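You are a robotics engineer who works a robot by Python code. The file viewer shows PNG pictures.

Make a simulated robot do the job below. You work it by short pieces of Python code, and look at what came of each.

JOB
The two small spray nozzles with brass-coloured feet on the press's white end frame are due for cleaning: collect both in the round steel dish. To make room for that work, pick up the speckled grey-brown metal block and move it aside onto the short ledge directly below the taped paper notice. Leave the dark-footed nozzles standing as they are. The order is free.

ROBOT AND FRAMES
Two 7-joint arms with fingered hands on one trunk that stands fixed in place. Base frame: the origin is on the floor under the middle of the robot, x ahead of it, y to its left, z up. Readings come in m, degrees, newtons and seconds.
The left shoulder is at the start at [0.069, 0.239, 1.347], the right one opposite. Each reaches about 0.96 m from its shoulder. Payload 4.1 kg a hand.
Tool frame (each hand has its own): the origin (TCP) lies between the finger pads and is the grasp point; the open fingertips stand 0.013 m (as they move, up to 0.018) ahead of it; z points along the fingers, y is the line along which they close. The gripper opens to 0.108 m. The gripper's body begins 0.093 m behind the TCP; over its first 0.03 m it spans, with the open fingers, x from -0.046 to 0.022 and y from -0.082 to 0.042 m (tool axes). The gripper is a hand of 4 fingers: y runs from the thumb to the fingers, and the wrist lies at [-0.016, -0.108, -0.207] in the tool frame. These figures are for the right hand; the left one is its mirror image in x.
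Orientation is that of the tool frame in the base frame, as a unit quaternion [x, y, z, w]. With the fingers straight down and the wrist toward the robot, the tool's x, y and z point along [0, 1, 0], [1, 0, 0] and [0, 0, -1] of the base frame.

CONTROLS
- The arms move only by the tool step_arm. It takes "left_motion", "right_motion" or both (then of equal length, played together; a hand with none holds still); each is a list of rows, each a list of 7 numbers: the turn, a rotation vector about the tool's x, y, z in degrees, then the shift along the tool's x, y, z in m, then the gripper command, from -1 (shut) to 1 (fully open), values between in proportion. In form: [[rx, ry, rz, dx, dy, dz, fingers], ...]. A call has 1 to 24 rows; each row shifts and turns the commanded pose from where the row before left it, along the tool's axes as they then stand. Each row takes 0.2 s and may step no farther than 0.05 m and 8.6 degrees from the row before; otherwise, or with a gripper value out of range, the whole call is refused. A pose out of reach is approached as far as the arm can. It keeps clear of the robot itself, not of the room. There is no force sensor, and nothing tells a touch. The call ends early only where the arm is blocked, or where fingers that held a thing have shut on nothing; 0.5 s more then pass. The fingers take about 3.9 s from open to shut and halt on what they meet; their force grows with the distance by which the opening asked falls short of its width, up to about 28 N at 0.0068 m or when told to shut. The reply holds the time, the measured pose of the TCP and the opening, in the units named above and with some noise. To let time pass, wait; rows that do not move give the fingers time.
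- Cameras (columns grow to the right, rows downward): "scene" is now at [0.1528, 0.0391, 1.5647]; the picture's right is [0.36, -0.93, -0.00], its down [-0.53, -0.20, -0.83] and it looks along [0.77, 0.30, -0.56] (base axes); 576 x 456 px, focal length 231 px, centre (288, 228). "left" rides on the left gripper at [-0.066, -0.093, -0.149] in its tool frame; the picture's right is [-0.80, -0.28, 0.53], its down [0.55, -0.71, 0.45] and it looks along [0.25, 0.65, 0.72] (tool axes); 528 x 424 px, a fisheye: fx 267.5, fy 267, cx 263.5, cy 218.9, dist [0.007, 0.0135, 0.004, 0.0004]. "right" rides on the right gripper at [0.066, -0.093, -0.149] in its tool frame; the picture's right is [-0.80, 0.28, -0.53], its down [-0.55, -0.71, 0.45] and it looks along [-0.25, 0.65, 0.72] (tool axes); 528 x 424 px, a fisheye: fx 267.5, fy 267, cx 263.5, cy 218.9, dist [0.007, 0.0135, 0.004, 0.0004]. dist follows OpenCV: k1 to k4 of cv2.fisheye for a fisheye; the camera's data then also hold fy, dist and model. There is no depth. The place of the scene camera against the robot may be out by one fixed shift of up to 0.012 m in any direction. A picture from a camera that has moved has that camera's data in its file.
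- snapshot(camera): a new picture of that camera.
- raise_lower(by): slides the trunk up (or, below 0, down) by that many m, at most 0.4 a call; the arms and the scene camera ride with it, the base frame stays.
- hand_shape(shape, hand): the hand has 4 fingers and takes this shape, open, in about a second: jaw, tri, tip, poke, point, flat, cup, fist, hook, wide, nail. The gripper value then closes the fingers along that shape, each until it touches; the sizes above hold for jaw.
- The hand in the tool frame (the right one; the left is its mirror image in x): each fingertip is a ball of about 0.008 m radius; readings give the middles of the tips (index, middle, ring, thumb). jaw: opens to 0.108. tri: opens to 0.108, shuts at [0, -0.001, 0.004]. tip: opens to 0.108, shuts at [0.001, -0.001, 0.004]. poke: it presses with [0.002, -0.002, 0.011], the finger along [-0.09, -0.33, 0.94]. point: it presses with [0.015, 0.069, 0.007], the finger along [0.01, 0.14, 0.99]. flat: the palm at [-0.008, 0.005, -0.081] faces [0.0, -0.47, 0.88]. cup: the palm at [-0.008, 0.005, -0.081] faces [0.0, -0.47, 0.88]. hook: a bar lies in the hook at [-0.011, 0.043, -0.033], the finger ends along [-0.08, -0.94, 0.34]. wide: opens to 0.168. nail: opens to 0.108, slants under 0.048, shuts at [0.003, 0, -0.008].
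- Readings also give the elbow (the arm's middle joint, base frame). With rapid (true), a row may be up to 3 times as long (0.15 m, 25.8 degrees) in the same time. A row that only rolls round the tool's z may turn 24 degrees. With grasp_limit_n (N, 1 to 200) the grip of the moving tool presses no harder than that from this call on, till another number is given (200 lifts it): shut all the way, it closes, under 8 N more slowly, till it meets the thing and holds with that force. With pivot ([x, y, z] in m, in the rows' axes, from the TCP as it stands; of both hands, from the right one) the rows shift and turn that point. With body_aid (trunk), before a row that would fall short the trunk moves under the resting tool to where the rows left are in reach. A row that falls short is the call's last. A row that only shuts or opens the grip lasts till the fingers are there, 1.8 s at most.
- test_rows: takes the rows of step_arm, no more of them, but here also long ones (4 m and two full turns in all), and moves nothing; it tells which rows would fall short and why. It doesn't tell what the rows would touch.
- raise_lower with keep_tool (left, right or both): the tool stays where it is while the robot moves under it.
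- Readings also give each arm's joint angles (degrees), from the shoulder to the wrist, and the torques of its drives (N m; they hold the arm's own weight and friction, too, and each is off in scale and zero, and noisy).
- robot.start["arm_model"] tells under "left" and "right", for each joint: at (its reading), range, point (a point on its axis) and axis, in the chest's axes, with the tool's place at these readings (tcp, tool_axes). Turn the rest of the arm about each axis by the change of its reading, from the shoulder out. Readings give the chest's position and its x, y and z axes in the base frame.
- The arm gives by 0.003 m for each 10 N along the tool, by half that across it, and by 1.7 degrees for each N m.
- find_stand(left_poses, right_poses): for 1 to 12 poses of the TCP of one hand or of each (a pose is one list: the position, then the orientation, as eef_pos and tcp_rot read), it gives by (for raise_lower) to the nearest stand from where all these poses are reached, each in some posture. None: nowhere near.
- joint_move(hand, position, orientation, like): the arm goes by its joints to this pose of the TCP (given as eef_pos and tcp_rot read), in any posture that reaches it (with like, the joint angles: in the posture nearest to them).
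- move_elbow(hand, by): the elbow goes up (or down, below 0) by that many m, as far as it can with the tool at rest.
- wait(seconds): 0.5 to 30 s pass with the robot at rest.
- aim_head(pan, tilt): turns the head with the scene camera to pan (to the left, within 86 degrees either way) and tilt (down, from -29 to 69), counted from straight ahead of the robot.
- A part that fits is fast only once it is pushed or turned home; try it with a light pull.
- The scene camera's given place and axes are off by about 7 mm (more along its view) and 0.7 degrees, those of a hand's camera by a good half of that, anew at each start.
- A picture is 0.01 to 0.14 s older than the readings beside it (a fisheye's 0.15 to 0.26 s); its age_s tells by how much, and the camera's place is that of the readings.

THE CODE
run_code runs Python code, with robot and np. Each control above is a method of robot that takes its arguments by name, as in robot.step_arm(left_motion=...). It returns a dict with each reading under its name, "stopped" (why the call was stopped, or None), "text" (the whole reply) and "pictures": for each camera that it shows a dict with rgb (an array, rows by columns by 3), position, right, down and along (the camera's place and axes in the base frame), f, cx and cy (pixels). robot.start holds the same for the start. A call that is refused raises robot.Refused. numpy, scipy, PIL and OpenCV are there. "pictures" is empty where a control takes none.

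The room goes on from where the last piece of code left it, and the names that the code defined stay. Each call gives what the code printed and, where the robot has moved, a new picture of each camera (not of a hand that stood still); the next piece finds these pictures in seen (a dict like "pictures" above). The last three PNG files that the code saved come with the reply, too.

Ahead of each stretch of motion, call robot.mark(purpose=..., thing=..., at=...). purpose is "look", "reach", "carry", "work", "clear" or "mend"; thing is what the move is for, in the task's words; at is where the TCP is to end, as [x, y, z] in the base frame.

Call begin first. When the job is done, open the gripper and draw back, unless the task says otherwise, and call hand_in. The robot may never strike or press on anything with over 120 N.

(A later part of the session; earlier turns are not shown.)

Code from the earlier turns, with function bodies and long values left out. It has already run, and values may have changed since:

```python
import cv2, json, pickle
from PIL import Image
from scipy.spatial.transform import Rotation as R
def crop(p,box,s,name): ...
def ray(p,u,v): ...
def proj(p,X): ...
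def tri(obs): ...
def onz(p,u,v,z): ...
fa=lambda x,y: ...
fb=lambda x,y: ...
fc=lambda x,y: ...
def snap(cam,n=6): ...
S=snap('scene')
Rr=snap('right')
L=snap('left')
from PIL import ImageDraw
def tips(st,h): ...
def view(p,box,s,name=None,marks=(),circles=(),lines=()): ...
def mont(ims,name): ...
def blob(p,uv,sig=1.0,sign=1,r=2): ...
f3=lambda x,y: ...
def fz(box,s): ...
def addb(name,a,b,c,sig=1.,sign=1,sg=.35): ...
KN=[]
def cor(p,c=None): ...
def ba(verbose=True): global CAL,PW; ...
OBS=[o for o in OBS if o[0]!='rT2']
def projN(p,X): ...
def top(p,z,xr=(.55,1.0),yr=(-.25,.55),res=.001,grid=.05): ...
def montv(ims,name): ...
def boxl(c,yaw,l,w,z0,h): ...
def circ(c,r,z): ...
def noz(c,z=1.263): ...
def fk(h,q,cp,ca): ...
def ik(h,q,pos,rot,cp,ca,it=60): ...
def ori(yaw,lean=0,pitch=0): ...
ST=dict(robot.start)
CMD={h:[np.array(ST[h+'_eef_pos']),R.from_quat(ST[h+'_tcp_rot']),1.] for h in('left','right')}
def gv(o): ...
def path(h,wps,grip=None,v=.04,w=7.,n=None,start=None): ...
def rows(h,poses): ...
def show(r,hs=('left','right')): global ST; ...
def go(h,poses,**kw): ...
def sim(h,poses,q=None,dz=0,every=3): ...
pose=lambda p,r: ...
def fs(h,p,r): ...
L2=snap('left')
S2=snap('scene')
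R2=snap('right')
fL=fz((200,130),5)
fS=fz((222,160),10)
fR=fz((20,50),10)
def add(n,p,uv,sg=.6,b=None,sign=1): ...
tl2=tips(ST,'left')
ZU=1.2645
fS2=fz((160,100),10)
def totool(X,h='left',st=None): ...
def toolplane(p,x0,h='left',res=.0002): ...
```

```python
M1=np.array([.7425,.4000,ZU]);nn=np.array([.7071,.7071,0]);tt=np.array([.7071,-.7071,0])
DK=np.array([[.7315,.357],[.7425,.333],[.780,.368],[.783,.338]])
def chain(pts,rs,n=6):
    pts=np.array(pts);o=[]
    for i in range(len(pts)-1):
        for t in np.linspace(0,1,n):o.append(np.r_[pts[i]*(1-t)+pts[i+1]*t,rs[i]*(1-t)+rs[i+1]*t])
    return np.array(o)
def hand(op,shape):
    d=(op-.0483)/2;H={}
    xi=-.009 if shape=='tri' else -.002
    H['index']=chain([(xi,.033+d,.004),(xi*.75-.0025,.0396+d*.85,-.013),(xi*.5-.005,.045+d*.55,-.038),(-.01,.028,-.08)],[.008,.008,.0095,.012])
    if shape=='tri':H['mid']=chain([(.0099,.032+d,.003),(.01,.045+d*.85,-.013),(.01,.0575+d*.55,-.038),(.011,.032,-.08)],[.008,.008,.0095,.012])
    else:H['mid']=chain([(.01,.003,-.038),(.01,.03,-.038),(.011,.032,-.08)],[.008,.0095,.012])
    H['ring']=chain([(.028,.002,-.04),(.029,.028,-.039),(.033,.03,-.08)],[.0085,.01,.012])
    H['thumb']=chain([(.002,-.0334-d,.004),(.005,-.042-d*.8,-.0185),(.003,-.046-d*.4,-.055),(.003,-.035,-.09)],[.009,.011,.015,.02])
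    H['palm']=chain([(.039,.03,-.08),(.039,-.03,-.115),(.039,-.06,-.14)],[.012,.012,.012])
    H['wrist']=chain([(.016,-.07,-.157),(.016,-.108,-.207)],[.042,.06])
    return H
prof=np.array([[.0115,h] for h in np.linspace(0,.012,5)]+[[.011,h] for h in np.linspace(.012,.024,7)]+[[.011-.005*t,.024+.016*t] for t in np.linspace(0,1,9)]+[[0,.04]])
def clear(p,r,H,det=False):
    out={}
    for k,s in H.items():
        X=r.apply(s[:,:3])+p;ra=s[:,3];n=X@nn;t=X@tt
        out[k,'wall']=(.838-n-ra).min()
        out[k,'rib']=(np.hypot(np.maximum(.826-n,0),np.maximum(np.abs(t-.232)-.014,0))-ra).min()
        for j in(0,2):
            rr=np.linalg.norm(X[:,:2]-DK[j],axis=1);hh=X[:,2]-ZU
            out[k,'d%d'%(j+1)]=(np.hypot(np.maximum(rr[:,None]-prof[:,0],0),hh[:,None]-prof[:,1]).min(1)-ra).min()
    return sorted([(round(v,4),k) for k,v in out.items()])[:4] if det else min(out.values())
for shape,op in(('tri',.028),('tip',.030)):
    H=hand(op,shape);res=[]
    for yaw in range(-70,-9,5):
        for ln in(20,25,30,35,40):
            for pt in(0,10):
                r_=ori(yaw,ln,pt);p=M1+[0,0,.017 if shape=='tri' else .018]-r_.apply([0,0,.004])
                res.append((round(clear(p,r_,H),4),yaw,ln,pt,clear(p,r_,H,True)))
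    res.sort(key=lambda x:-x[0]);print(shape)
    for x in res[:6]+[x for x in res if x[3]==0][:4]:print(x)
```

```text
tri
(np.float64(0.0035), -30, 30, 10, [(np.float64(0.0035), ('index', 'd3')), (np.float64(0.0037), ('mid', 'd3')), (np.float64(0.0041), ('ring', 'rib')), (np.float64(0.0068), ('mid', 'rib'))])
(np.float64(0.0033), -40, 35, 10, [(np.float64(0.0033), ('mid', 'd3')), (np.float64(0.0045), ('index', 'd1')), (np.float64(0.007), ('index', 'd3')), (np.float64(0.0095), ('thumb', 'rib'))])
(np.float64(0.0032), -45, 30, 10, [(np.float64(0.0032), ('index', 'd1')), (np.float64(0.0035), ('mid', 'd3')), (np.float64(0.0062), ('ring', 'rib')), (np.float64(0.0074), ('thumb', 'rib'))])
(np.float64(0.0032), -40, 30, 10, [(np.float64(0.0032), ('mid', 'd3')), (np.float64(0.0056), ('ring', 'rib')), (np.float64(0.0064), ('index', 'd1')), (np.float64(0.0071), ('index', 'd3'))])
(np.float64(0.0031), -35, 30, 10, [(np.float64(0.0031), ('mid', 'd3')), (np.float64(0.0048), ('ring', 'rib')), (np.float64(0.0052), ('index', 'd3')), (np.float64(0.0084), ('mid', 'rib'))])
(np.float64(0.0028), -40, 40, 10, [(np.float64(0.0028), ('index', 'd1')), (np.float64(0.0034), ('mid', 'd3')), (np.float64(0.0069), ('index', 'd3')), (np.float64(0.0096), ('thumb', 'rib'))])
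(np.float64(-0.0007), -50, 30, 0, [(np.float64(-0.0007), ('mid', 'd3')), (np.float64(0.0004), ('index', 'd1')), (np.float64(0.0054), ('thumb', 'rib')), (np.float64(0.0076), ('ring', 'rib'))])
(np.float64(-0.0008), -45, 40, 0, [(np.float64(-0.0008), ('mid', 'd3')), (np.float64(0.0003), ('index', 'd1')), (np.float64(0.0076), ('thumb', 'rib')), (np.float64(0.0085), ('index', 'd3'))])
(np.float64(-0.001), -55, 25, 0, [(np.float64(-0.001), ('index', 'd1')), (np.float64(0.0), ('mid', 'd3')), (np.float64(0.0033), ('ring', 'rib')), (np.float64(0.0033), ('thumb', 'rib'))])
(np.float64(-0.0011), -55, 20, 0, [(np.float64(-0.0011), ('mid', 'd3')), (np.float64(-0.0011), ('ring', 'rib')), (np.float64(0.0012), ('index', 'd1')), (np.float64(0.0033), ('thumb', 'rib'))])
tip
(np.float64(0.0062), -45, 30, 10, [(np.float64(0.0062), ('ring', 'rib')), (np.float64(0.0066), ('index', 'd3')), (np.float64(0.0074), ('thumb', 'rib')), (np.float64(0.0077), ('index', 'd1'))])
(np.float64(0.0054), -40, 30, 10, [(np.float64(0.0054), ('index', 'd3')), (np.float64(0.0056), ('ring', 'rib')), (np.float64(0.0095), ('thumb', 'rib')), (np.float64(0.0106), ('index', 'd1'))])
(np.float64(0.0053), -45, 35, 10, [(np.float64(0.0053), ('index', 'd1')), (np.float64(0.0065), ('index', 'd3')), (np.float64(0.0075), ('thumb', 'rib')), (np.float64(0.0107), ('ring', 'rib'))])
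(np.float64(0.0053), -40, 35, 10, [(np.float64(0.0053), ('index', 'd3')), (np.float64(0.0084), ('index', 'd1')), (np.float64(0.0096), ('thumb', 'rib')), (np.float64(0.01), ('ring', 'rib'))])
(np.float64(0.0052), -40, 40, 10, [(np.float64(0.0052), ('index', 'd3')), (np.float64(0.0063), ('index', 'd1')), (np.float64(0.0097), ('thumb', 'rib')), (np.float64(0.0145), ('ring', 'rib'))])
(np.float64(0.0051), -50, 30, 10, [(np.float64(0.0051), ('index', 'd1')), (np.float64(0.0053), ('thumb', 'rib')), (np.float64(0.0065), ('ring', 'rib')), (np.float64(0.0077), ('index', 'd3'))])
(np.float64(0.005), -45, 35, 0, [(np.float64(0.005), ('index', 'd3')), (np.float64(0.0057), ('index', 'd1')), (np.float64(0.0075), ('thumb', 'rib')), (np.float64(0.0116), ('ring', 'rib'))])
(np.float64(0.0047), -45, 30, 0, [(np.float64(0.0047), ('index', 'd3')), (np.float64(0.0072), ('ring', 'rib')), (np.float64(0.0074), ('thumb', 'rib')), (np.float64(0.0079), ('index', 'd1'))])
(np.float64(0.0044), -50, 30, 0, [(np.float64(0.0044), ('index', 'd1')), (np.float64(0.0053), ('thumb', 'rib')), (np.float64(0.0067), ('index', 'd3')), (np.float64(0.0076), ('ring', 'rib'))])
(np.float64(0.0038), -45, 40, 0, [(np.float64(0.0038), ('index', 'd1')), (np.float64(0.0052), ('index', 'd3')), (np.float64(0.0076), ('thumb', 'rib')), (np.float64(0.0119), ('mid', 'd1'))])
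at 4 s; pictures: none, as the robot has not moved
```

```python
O1=ori(-43,32,6);G1=M1+[0,0,.018]-O1.apply([0,0,.004])
robot.mark(purpose='reach',thing='left spray nozzle with brass-coloured foot',at=[float(x) for x in G1])
r=robot.hand_shape(shape='tip',hand='left');show(r,('left',))
up1=np.array([0,0,1.])-.3*nn
pl=path('left',[(G1+up1*.042,O1)],gv(.033),n=7)
for i,(p,r_,g) in enumerate(pl): print(clear(p,r_,hand(max(.033,.108-.0055*i),'tip'),True)[:2])
print(robot.test_rows(left_motion=rows('left',pl+[(G1,O1,0)]))['text'])
if min(clear(p,r_,hand(max(.033,.108-.0055*i),'tip')) for i,(p,r_,g) in enumerate(pl))>.007:
    r=go('left',pl)
    L3=snap('left');S3=snap('scene');R3=snap('right');tl3=tips(ST,'left')
    def tv(p,box,s,t,ln=()): return view(cor(p),box,s,None,t[[0,3]],[(x,.008) for x in t[[0,3]]],ln)
    mont([tv(L3,(220,200,340,320),6,tl3,noz(M1,ZU)),tv(S3,(205,135,275,205),8,tl3,noz(M1,ZU)),tv(R3,(20,30,90,110),7,tl3,noz(M1,ZU))],'a.png')
```

```text
t 5.0 stopped None chest [0.0052, 0.0013, 1.346]
left [0.667, 0.4111, 1.3389] err [-0.0005 -0.0001 -0.0005] [ 0.03  0.06 -0.07] open 0.1002 
 q [-39.5, 137.7, 41.3, 98.7, 119.3, -35.7, -18.5] tq [15.59, 6.07, 7.33, -6.91, -0.72, 0.91, 0.05] elbow [0.2093, 0.4987, 1.5886] 
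 tips [[-0.0015, 0.0614, 0.002], [0.0103, -0.0044, -0.0484], [0.027, -0.0075, -0.06], [0.0066, -0.0616, 0.0027]]
[(np.float64(0.0239), ('index', 'd1')), (np.float64(0.0368), ('ring', 'rib'))]
[(np.float64(0.0217), ('index', 'd1')), (np.float64(0.0336), ('ring', 'rib'))]
[(np.float64(0.0203), ('index', 'd1')), (np.float64(0.0297), ('ring', 'rib'))]
[(np.float64(0.0208), ('index', 'd1')), (np.float64(0.0258), ('ring', 'rib'))]
[(np.float64(0.0228), ('ring', 'rib')), (np.float64(0.0233), ('index', 'd3'))]
[(np.float64(0.0197), ('index', 'd3')), (np.float64(0.0213), ('ring', 'rib'))]
[(np.float64(0.0181), ('index', 'd3')), (np.float64(0.0206), ('ring', 'rib'))]
every row is in reach
left fingertips at the last pose, as now bent (base frame): [[0.786, 0.357, 1.291], [0.721, 0.392, 1.332], [0.722, 0.402, 1.351], [0.7, 0.445, 1.283]]
t 7.8 stopped None chest [0.0053, 0.0013, 1.3462]
left [0.7311, 0.3893, 1.3281] err [-0.0008 -0.0005  0.0002] [-0.13  0.14 -0.06] open 0.0322 
 q [-47.9, 141.1, 41.7, 100.7, 84.5, -20.1, 7.9] tq [17.32, 3.49, 7.56, -6.63, -0.69, 0.66, 0.11] elbow [0.2401, 0.4891, 1.5761] 
 tips [[0.0001, 0.0236, 0.0045], [0.0094, -0.0036, -0.0511], [0.027, -0.0075, -0.06], [0.0019, -0.0249, 0.003]]
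at 8 s; pictures: scene, left, a.png
```

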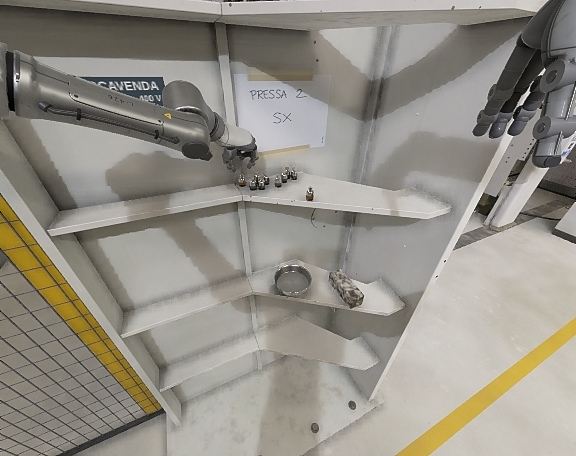

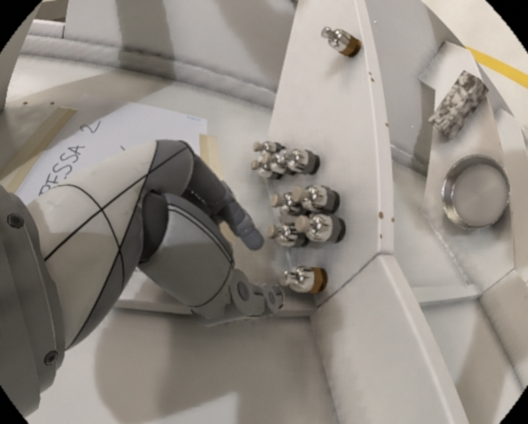

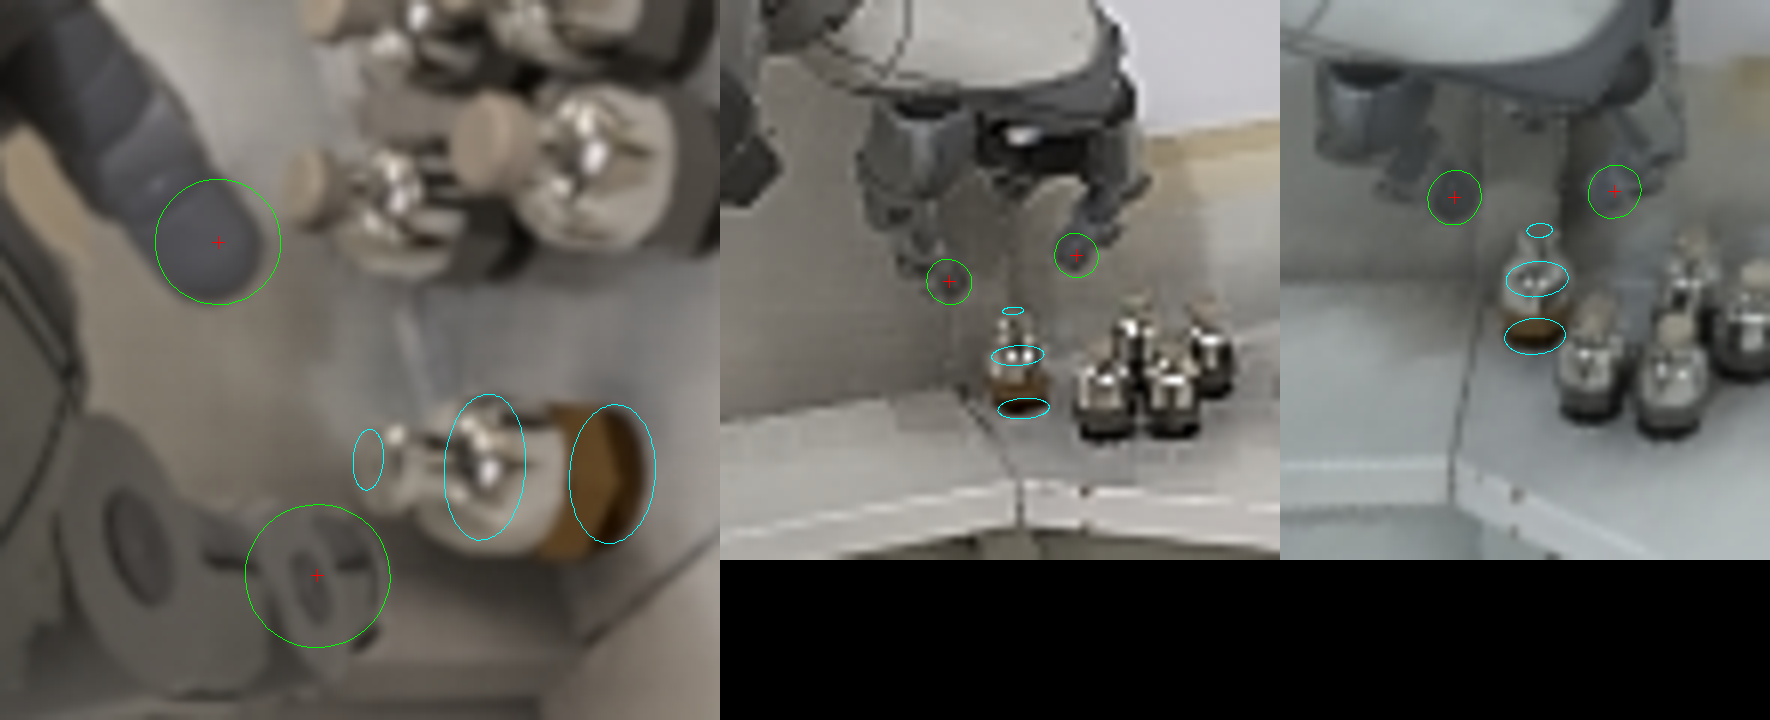

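```python
f=fz((220,200),6)
add('m1foot',L3,f(580,483),1);add('m1top',L3,f(378,471),1);add('d1top',L3,f(484,142),.7);add('d3top',L3,f(307,188),.7)
for k,s_ in(('rA',2),('rC',1.5),('rD',1.3),('rE',1.3)):
    uv=blob(L3,proj(cor(L3),PW[k]),s_,1,3);print(k,np.array(uv)-proj(cor(L3),PW[k]));add(k,L3,uv,.4)
ba(False)
for n in('m1foot','m1top','d1top','d3top','n2 foot','n2 top','jt','rA'):print(n,PW[n].round(4),[np.round(proj(cor(o[1]),PW[n])-o[2],1).tolist() for o in OBS if o[0]==n])
def noz2(c,z): return [circ(c,.009,z),circ(c,.0115,z+.004),circ(c,.0115,z+.011),circ(c,.0105,z+.021),circ(c,.0055,z+.038)]
M1=np.r_[(PW['m1foot'][:2]*.6+PW['m1top'][:2]*.4),ZU];print(M1)
mont([view(cor(L3),(270,255,340,305),10,lines=noz2(M1,ZU)),view(cor(L2),(230,220,300,270),10,lines=noz2(M1,ZU))],'a.png')
view(cor(L3),(270,255,340,305),12,'b.png')
```

```text
rA [0.  0.4]
rC [-0.7  0.3]
rD [-0.3  0.1]
rE [-0.6  0.3]
cost 41.4058341826625 178
[ 0.004  -0.0001  0.0015  0.0016  0.0114 -0.0043  0.0006 -0.0014 -0.0079
  0.0042 -0.0045  0.0049  0.0019  0.0039 -0.0015 -0.0067  0.0038 -0.001
  0.0027 -0.0052 -0.0003]
m1foot [0.7424 0.4011 1.2703] [[0.2, 0.0], [-0.2, 0.1], [0.4, 0.8], [-0.5, -0.6]]
m1top [0.7417 0.4012 1.3031] [[-0.4, 0.0], [0.2, -0.0], [0.1, -0.1]]
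d1top [0.7306 0.3571 1.3023] [[-0.1, 0.3], [-0.2, 0.4], [0.0, -0.2], [0.1, -0.2], [-0.1, -0.2]]
d3top [0.7778 0.3668 1.302 ] [[-0.2, -0.2], [-0.0, 0.3], [0.7, -0.8], [-0.0, 0.5]]
n2 foot [0.7295 0.1788 1.2688] [[-0.2, 0.4], [-0.0, -0.2], [0.1, -0.2]]
n2 top [0.7297 0.1782 1.3019] [[0.2, -0.1], [-0.1, 0.0], [-0.1, 0.1]]
jt [0.6846 0.3698 1.2636] [[-0.5, -0.1], [-0.1, 0.3], [-0.5, 0.7]]
rA [0.6884 0.3434 1.2631] [[-0.0, 0.2], [-0.1, -0.2], [0.1, 0.4], [-0.1, 0.1], [0.1, 0.2], [0.1, 0.0], [-0.1, -0.1]]
[0.74212931 0.40115668 1.2645    ]
at 8 s; pictures: a.png, b.png
```

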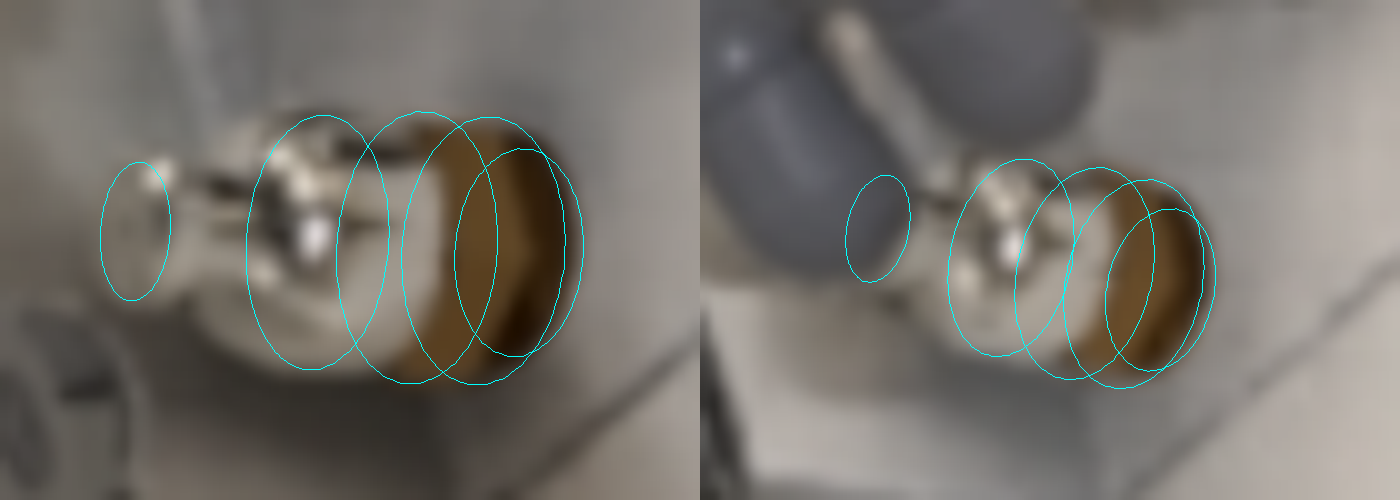

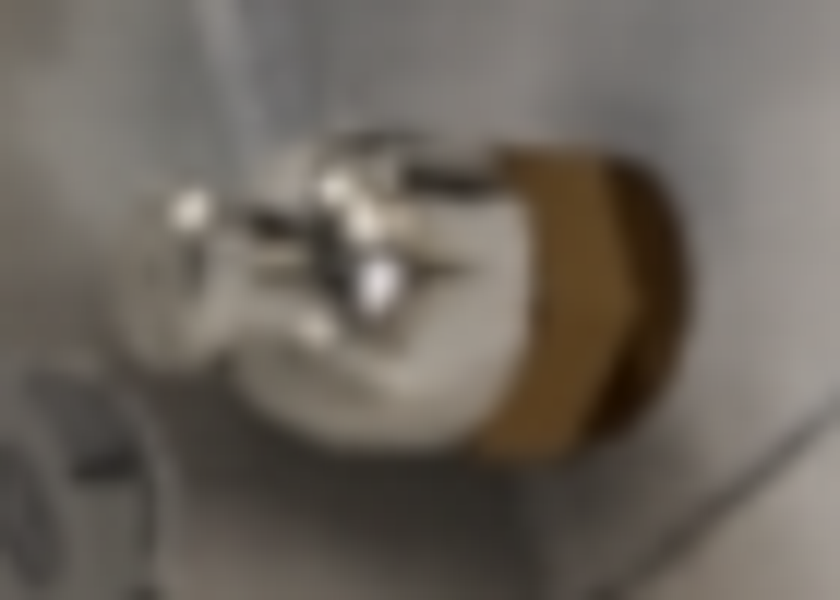

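```python
DK[0]=PW['d1top'][:2];DK[2]=PW['d3top'][:2]+[.001,.0005]
G1=M1+[0,0,.016]-O1.apply([.001,0,.004])+[.0006,.0004,0]
pl=path('left',[(G1+up1*.02+.002*nn,O1),(G1,O1)],n=6)
print([clear(p,r_,hand(.032,'tip'),True)[0] for p,r_,g in pl])
r=go('left',pl)
def look3(h,c,ln=(),name='a.png',cams=('left','scene','right')):
    t=tips(ST,h);out=[];ims=[]
    for cam in cams:
        p=snap(cam,3);out.append(p);u,v=proj(cor(p),c).round().astype(int);w,s=(60,5) if cam==h else (30,10)
        ims.append(view(cor(p),(u-w,v-w,u+w,v+w),s,None,t[[0,3]],(),ln))
    mont(ims,name);return out
_=look3('left',G1)
```

```text
[(np.float64(0.0189), ('ring', 'rib')), (np.float64(0.0152), ('index', 'd3')), (np.float64(0.0108), ('index', 'd3')), (np.float64(0.007), ('index', 'd3')), (np.float64(0.0047), ('index', 'd3')), (np.float64(0.0038), ('index', 'd3'))]
t 9.4 stopped None chest [0.0055, 0.0013, 1.3462]
left [0.7393, 0.3998, 1.2844] err [-0.0012  0.0002  0.0011] [-0.07  0.16  0.12] open 0.0322 
 q [-54.8, 141.3, 41.8, 99.6, 72.2, -15.5, 17.2] tq [17.7, 1.5, 7.93, -6.23, -0.46, 0.6, 0.11] elbow [0.257, 0.491, 1.5547] 
 tips [[0.0001, 0.0236, 0.0045], [0.0094, -0.0036, -0.0511], [0.027, -0.0075, -0.06], [0.0019, -0.0249, 0.003]]
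at 9 s; pictures: scene, left, a.png
```

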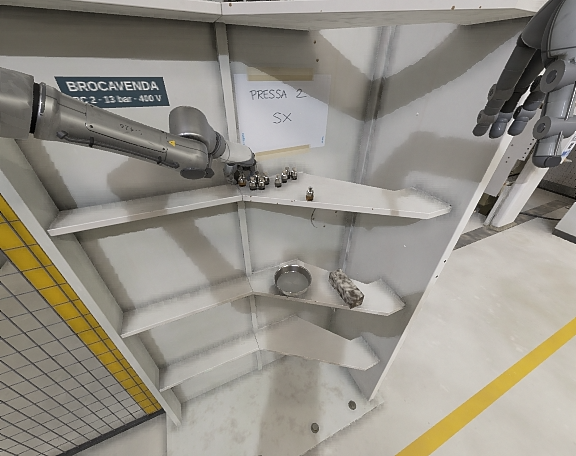

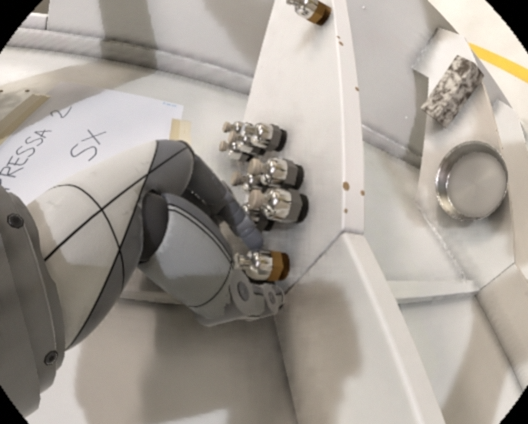

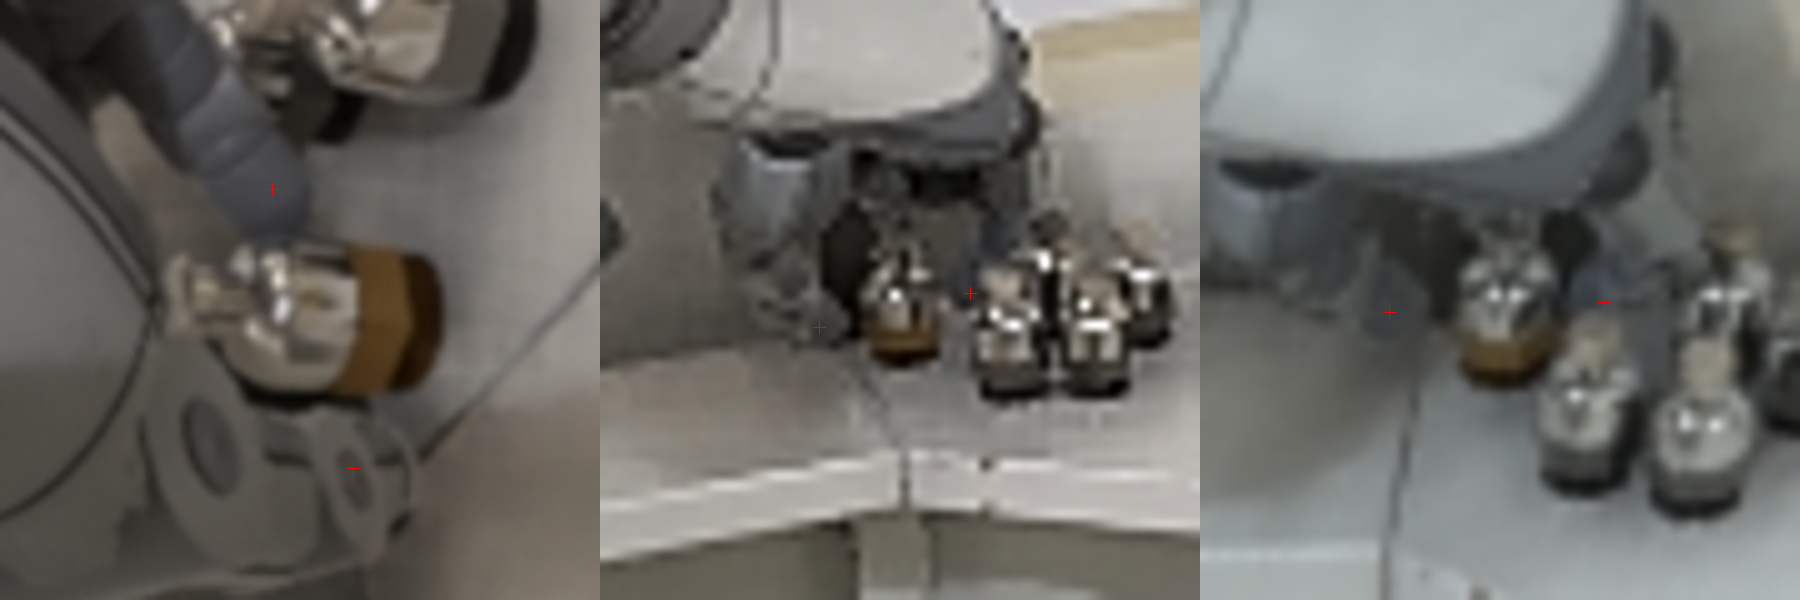

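```python
def grip(h,g,n=1,**kw):
    p,r_,_=CMD[h];return go(h,[(p,r_,g)]*n,**kw)
r=grip('left',-1,grasp_limit_n=8)
_=look3('left',G1)
```

```text
t 10.9 stopped None chest [0.0055, 0.0013, 1.3462]
left [0.7393, 0.3998, 1.2844] err [-0.0012  0.0002  0.0011] [-0.12  0.02  0.1 ] open 0.0191 
 q [-54.9, 141.2, 41.8, 99.6, 72.1, -15.5, 17.3] tq [17.46, 1.37, 7.76, -6.34, -0.55, 0.71, 0.09] elbow [0.2551, 0.4926, 1.5552] 
 tips [[-0.001, 0.0157, 0.0042], [0.0093, -0.0038, -0.0573], [0.0263, -0.0069, -0.0644], [0.0, -0.0173, 0.003]]
at 11 s; pictures: scene, left, a.png
```

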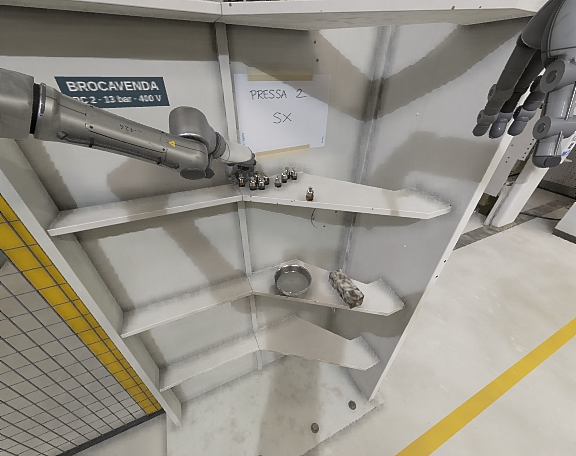

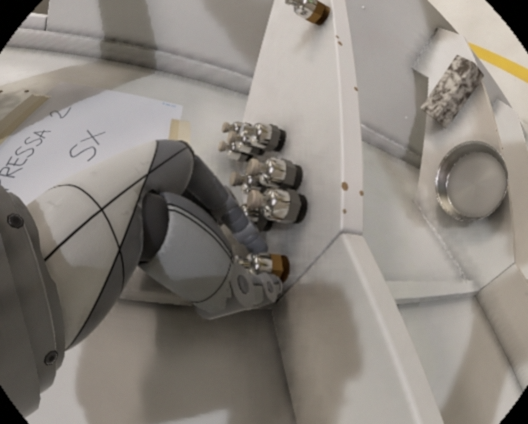

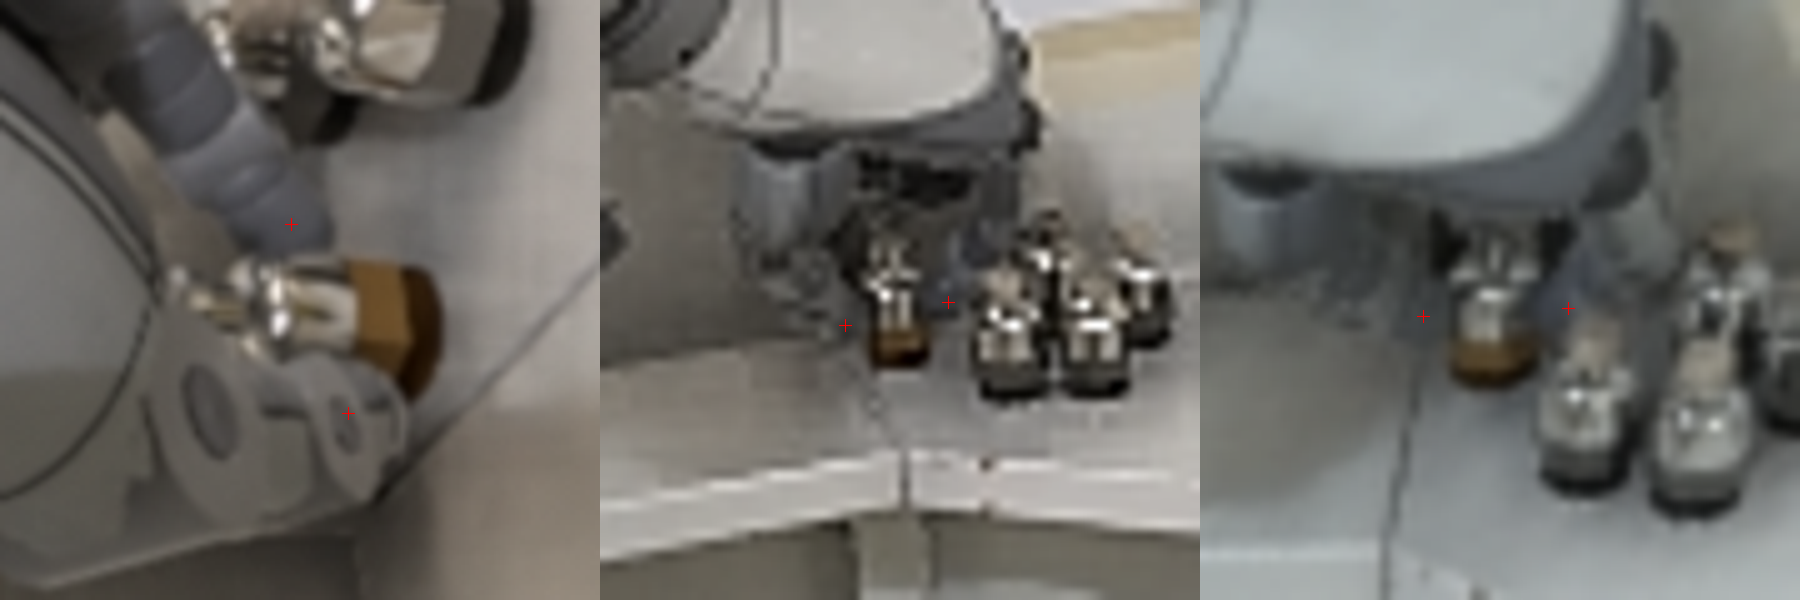

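```python
GRAB1=dict(ST)
WL=np.array([.605,.345,1.345])
robot.mark(purpose='carry',thing='left spray nozzle with brass-coloured foot',at=[float(x) for x in WL])
pl=path('left',[(G1+[0,0,.02]-.003*nn,O1),(G1+[0,0,.045]-.02*nn-.005*tt,O1)],n=5)
r=go('left',pl)
_=look3('left',CMD['left'][0])
```

```text
t 12.4 stopped None chest [0.0054, 0.0013, 1.3462]
left [0.7216, 0.3889, 1.3294] err [-0.0012 -0.0001  0.0011] [-0.12  0.02  0.1 ] open 0.0187 
 q [-45.9, 140.3, 39.7, 102.8, 82.6, -19.9, 10.0] tq [16.29, 3.87, 7.41, -6.66, -0.73, 0.88, 0.11] elbow [0.2356, 0.4923, 1.5757] 
 tips [[0.0, 0.0162, 0.0043], [0.0089, -0.0027, -0.0631], [0.0265, -0.0065, -0.0713], [0.0, -0.0173, 0.003]]
at 12 s; pictures: scene, left, a.png
```

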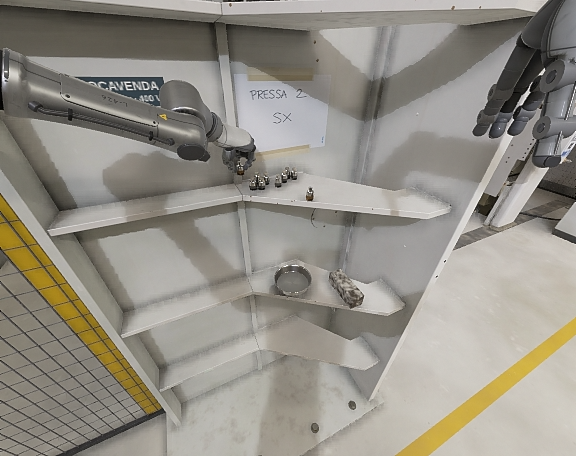

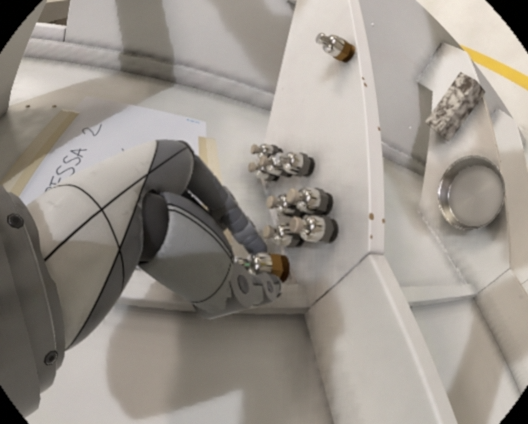

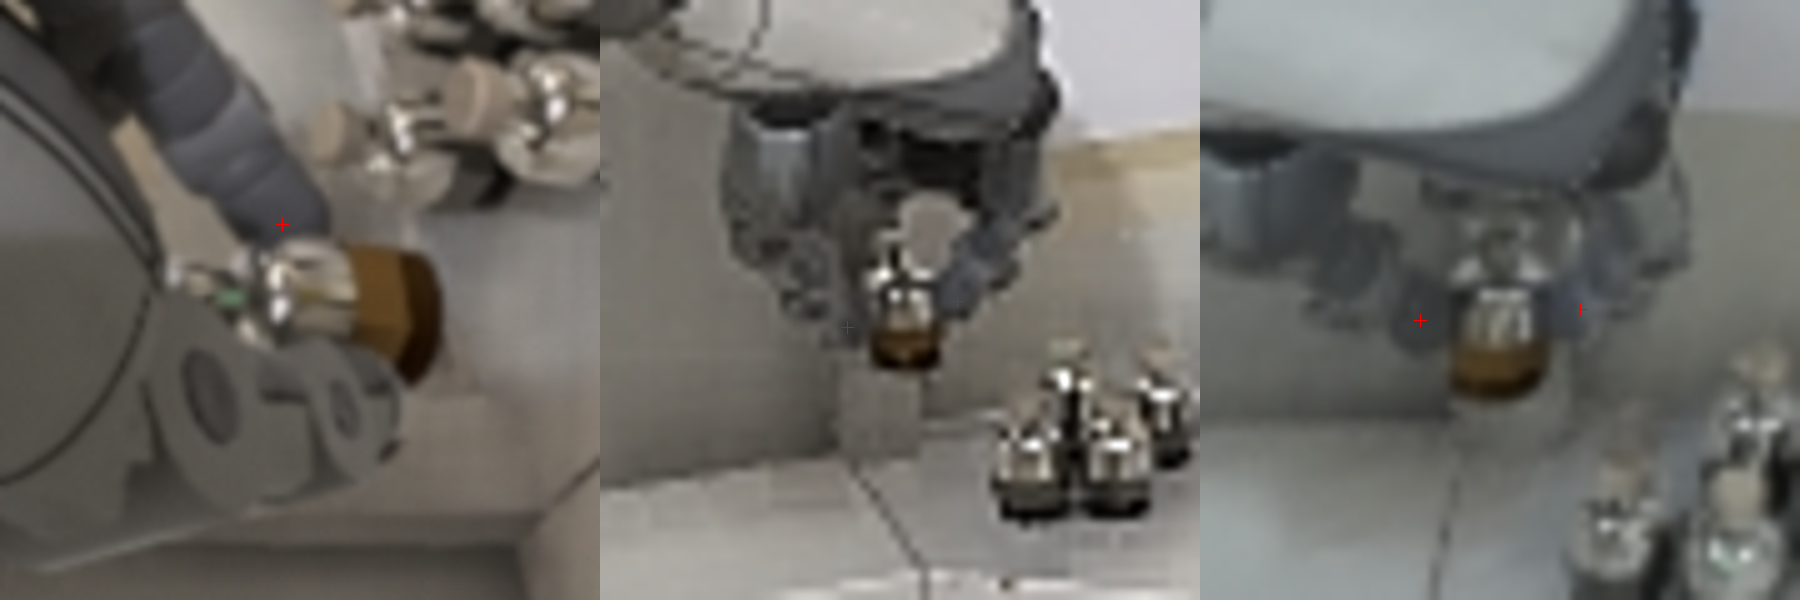

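```python
N2=np.array([.7296,.1785,ZU]);O2=ori(10,18,7)
print(fs('right',(.775,.225,.87),O2),fs('right',(.775,.225,.94),O2))
G2=N2+[0,0,.016]-O2.apply([-.001,0,.004])
pr=path('right',[((.57,.04,1.395),ori(5,9,4)),(G2+[-.012,-.008,.052],O2)],gv(.044))
q=sim('right',pr);print(robot.test_rows(right_motion=rows('right',pr+[(G2,O2,0)]))['text'])
robot.mark(purpose='reach',thing='right spray nozzle with brass-coloured foot',at=[float(x) for x in G2])
r=robot.hand_shape(shape='tip',hand='right')
r=go('right',pr);show(r,('left',))
L4,S4,R4=look3('right',N2+[0,0,.04],noz2(N2,ZU))
```

```text
by: -0.3 by: -0.2
0 [ 0.482 -0.087  1.499] q [ 126.   64.  -72.  103.  -80.   94. -112.] e0.0000 elb [ 0.32 -0.42  1.62] wr [ 0.373 -0.106  1.706]
3 [ 0.523 -0.02   1.438] q [ 121.   56.  -74.  103.  -88.   84. -105.] e0.0000 elb [ 0.36 -0.39  1.6 ] wr [ 0.408 -0.06   1.638]
6 [0.584 0.056 1.386] q [ 115.   46.  -77.   96.  -96.   73. -103.] e0.0000 elb [ 0.41 -0.34  1.57] wr [ 0.466 -0.008  1.578]
9 [0.66  0.127 1.351] q [ 110.   35.  -77.   80. -100.   63. -109.] e0.0000 elb [ 0.45 -0.28  1.53] wr [0.543 0.04  1.534]
12 [0.717 0.17  1.337] q [ 106.   27.  -76.   64.  -99.   57. -118.] e0.0000 elb [ 0.46 -0.23  1.49] wr [0.602 0.069 1.514]
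every row is in reach
right fingertips at the last pose, as now bent (base frame): [[0.786, 0.198, 1.292], [0.791, 0.18, 1.287], [0.795, 0.162, 1.285], [0.67, 0.161, 1.274]]
t 17.1 stopped None chest [0.0064, 0.0037, 1.3468]
right [0.7168, 0.1705, 1.3381] err [-0.0004  0.0004  0.0015] [0.02 0.13 0.17] open 0.0433 
 q [106.3, 27.4, -75.3, 64.6, -99.7, 57.6, -118.2] tq [26.54, 9.21, 8.31, -2.72, 0.52, -0.64, -0.07] elbow [0.4552, -0.2307, 1.4988] 
 tips [[-0.0004, 0.0303, 0.0054], [-0.0109, -0.0038, -0.0513], [-0.0269, -0.0083, -0.0599], [-0.0022, -0.0299, 0.0023]]
t 17.1 stopped None chest [0.0064, 0.0037, 1.3468]
left [0.7215, 0.3887, 1.3281] err [-0.0013 -0.0003 -0.0002] [-0.12  0.02  0.1 ] open 0.0187 
 q [-45.7, 140.2, 39.7, 103.1, 82.1, -20.1, 10.5] tq [17.14, 4.26, 7.83, -6.9, -0.69, 0.75, 0.12] elbow [0.2309, 0.493, 1.5776] 
 tips [[0.0, 0.0162, 0.0043], [0.0089, -0.0027, -0.0631], [0.0265, -0.0065, -0.0713], [0.0, -0.0173, 0.003]]
at 17 s; pictures: scene, right, a.png
```

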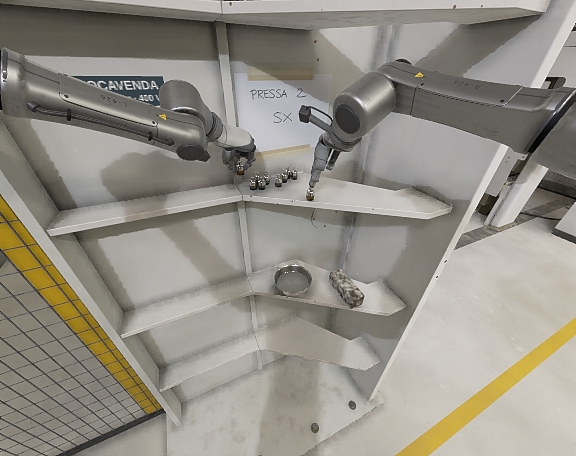

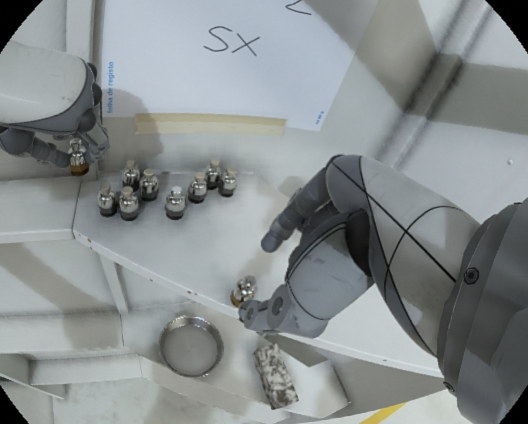

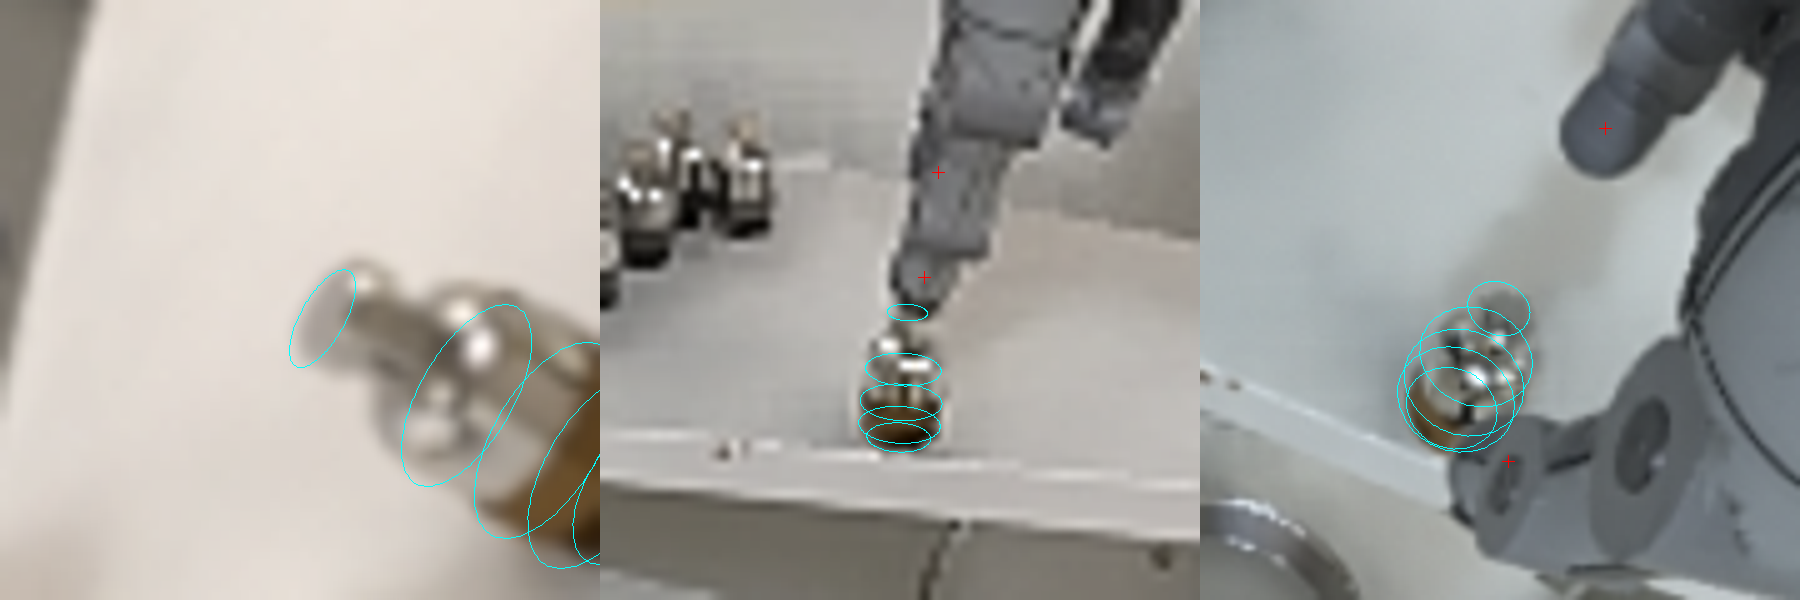

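```python
N2=np.array([.7296,.178,ZU])
G2=N2+[0,0,.015]-O2.apply([-.0005,0,.004])+[.0004,-.0003,0]
r=go('right',path('right',[(G2+[-.001,-.001,.024],O2),(G2,O2)],gv(.038),n=6))
_=look3('right',G2)
```

```text
t 18.7 stopped None chest [0.0066, 0.0039, 1.3468]
right [0.729, 0.1759, 1.2862] err [-0.0007 -0.001   0.0028] [0.02 0.13 0.17] open 0.0383 
 q [102.8, 25.1, -77.3, 63.4, -102.8, 53.7, -117.0] tq [27.17, 9.51, 7.95, -1.9, 0.34, -0.59, 0.0] elbow [0.4623, -0.2235, 1.4677] 
 tips [[-0.0003, 0.027, 0.0044], [-0.0109, -0.0038, -0.0513], [-0.0269, -0.0083, -0.0599], [-0.0009, -0.0267, 0.0035]]
at 19 s; pictures: scene, right, a.png
```

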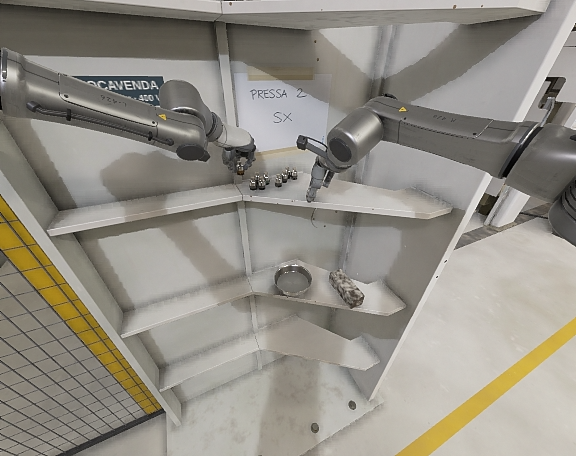

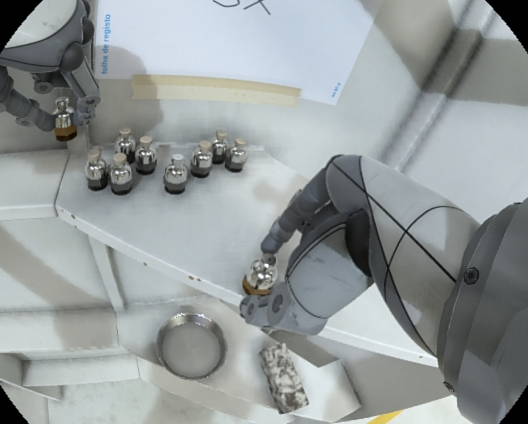

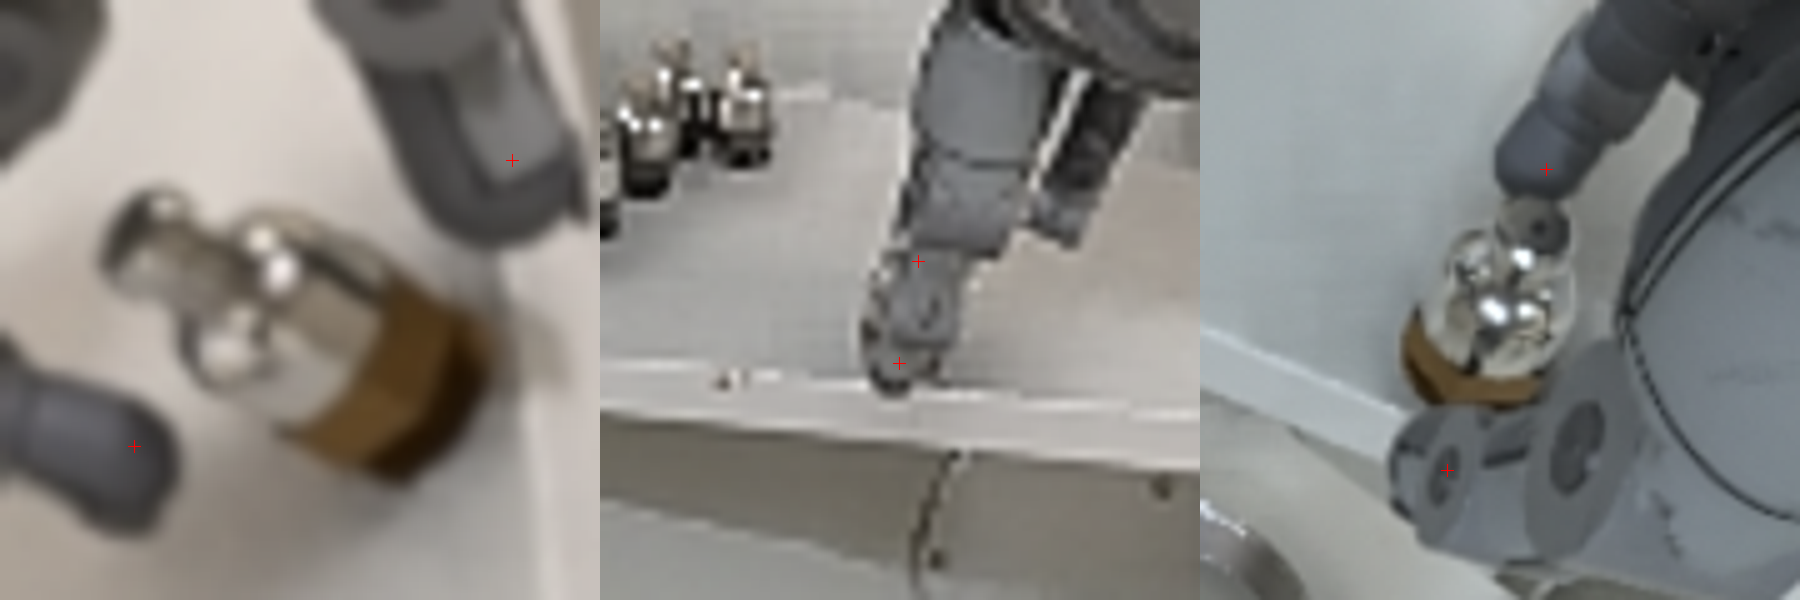

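```python
G2=G2+[0,.0006,-.002]
r=go('right',[(G2,O2,-1),(G2,O2,-1)],grasp_limit_n=8)
_=look3('right',G2)
```

```text
t 19.6 stopped None chest [0.0066, 0.0038, 1.3468]
right [0.7303, 0.1775, 1.2837] err [0.0006 0.     0.0023] [0.01 0.12 0.25] open 0.0245 
 q [102.7, 25.0, -77.4, 63.6, -103.0, 53.6, -116.7] tq [26.84, 8.52, 8.32, -2.12, 0.44, -0.7, -0.03] elbow [0.4656, -0.2245, 1.4668] 
 tips [[-0.0002, 0.0188, 0.0041], [-0.0109, -0.0038, -0.0513], [-0.0269, -0.0083, -0.0599], [-0.0015, -0.0196, 0.0033]]
at 20 s; pictures: scene, right, a.png
```

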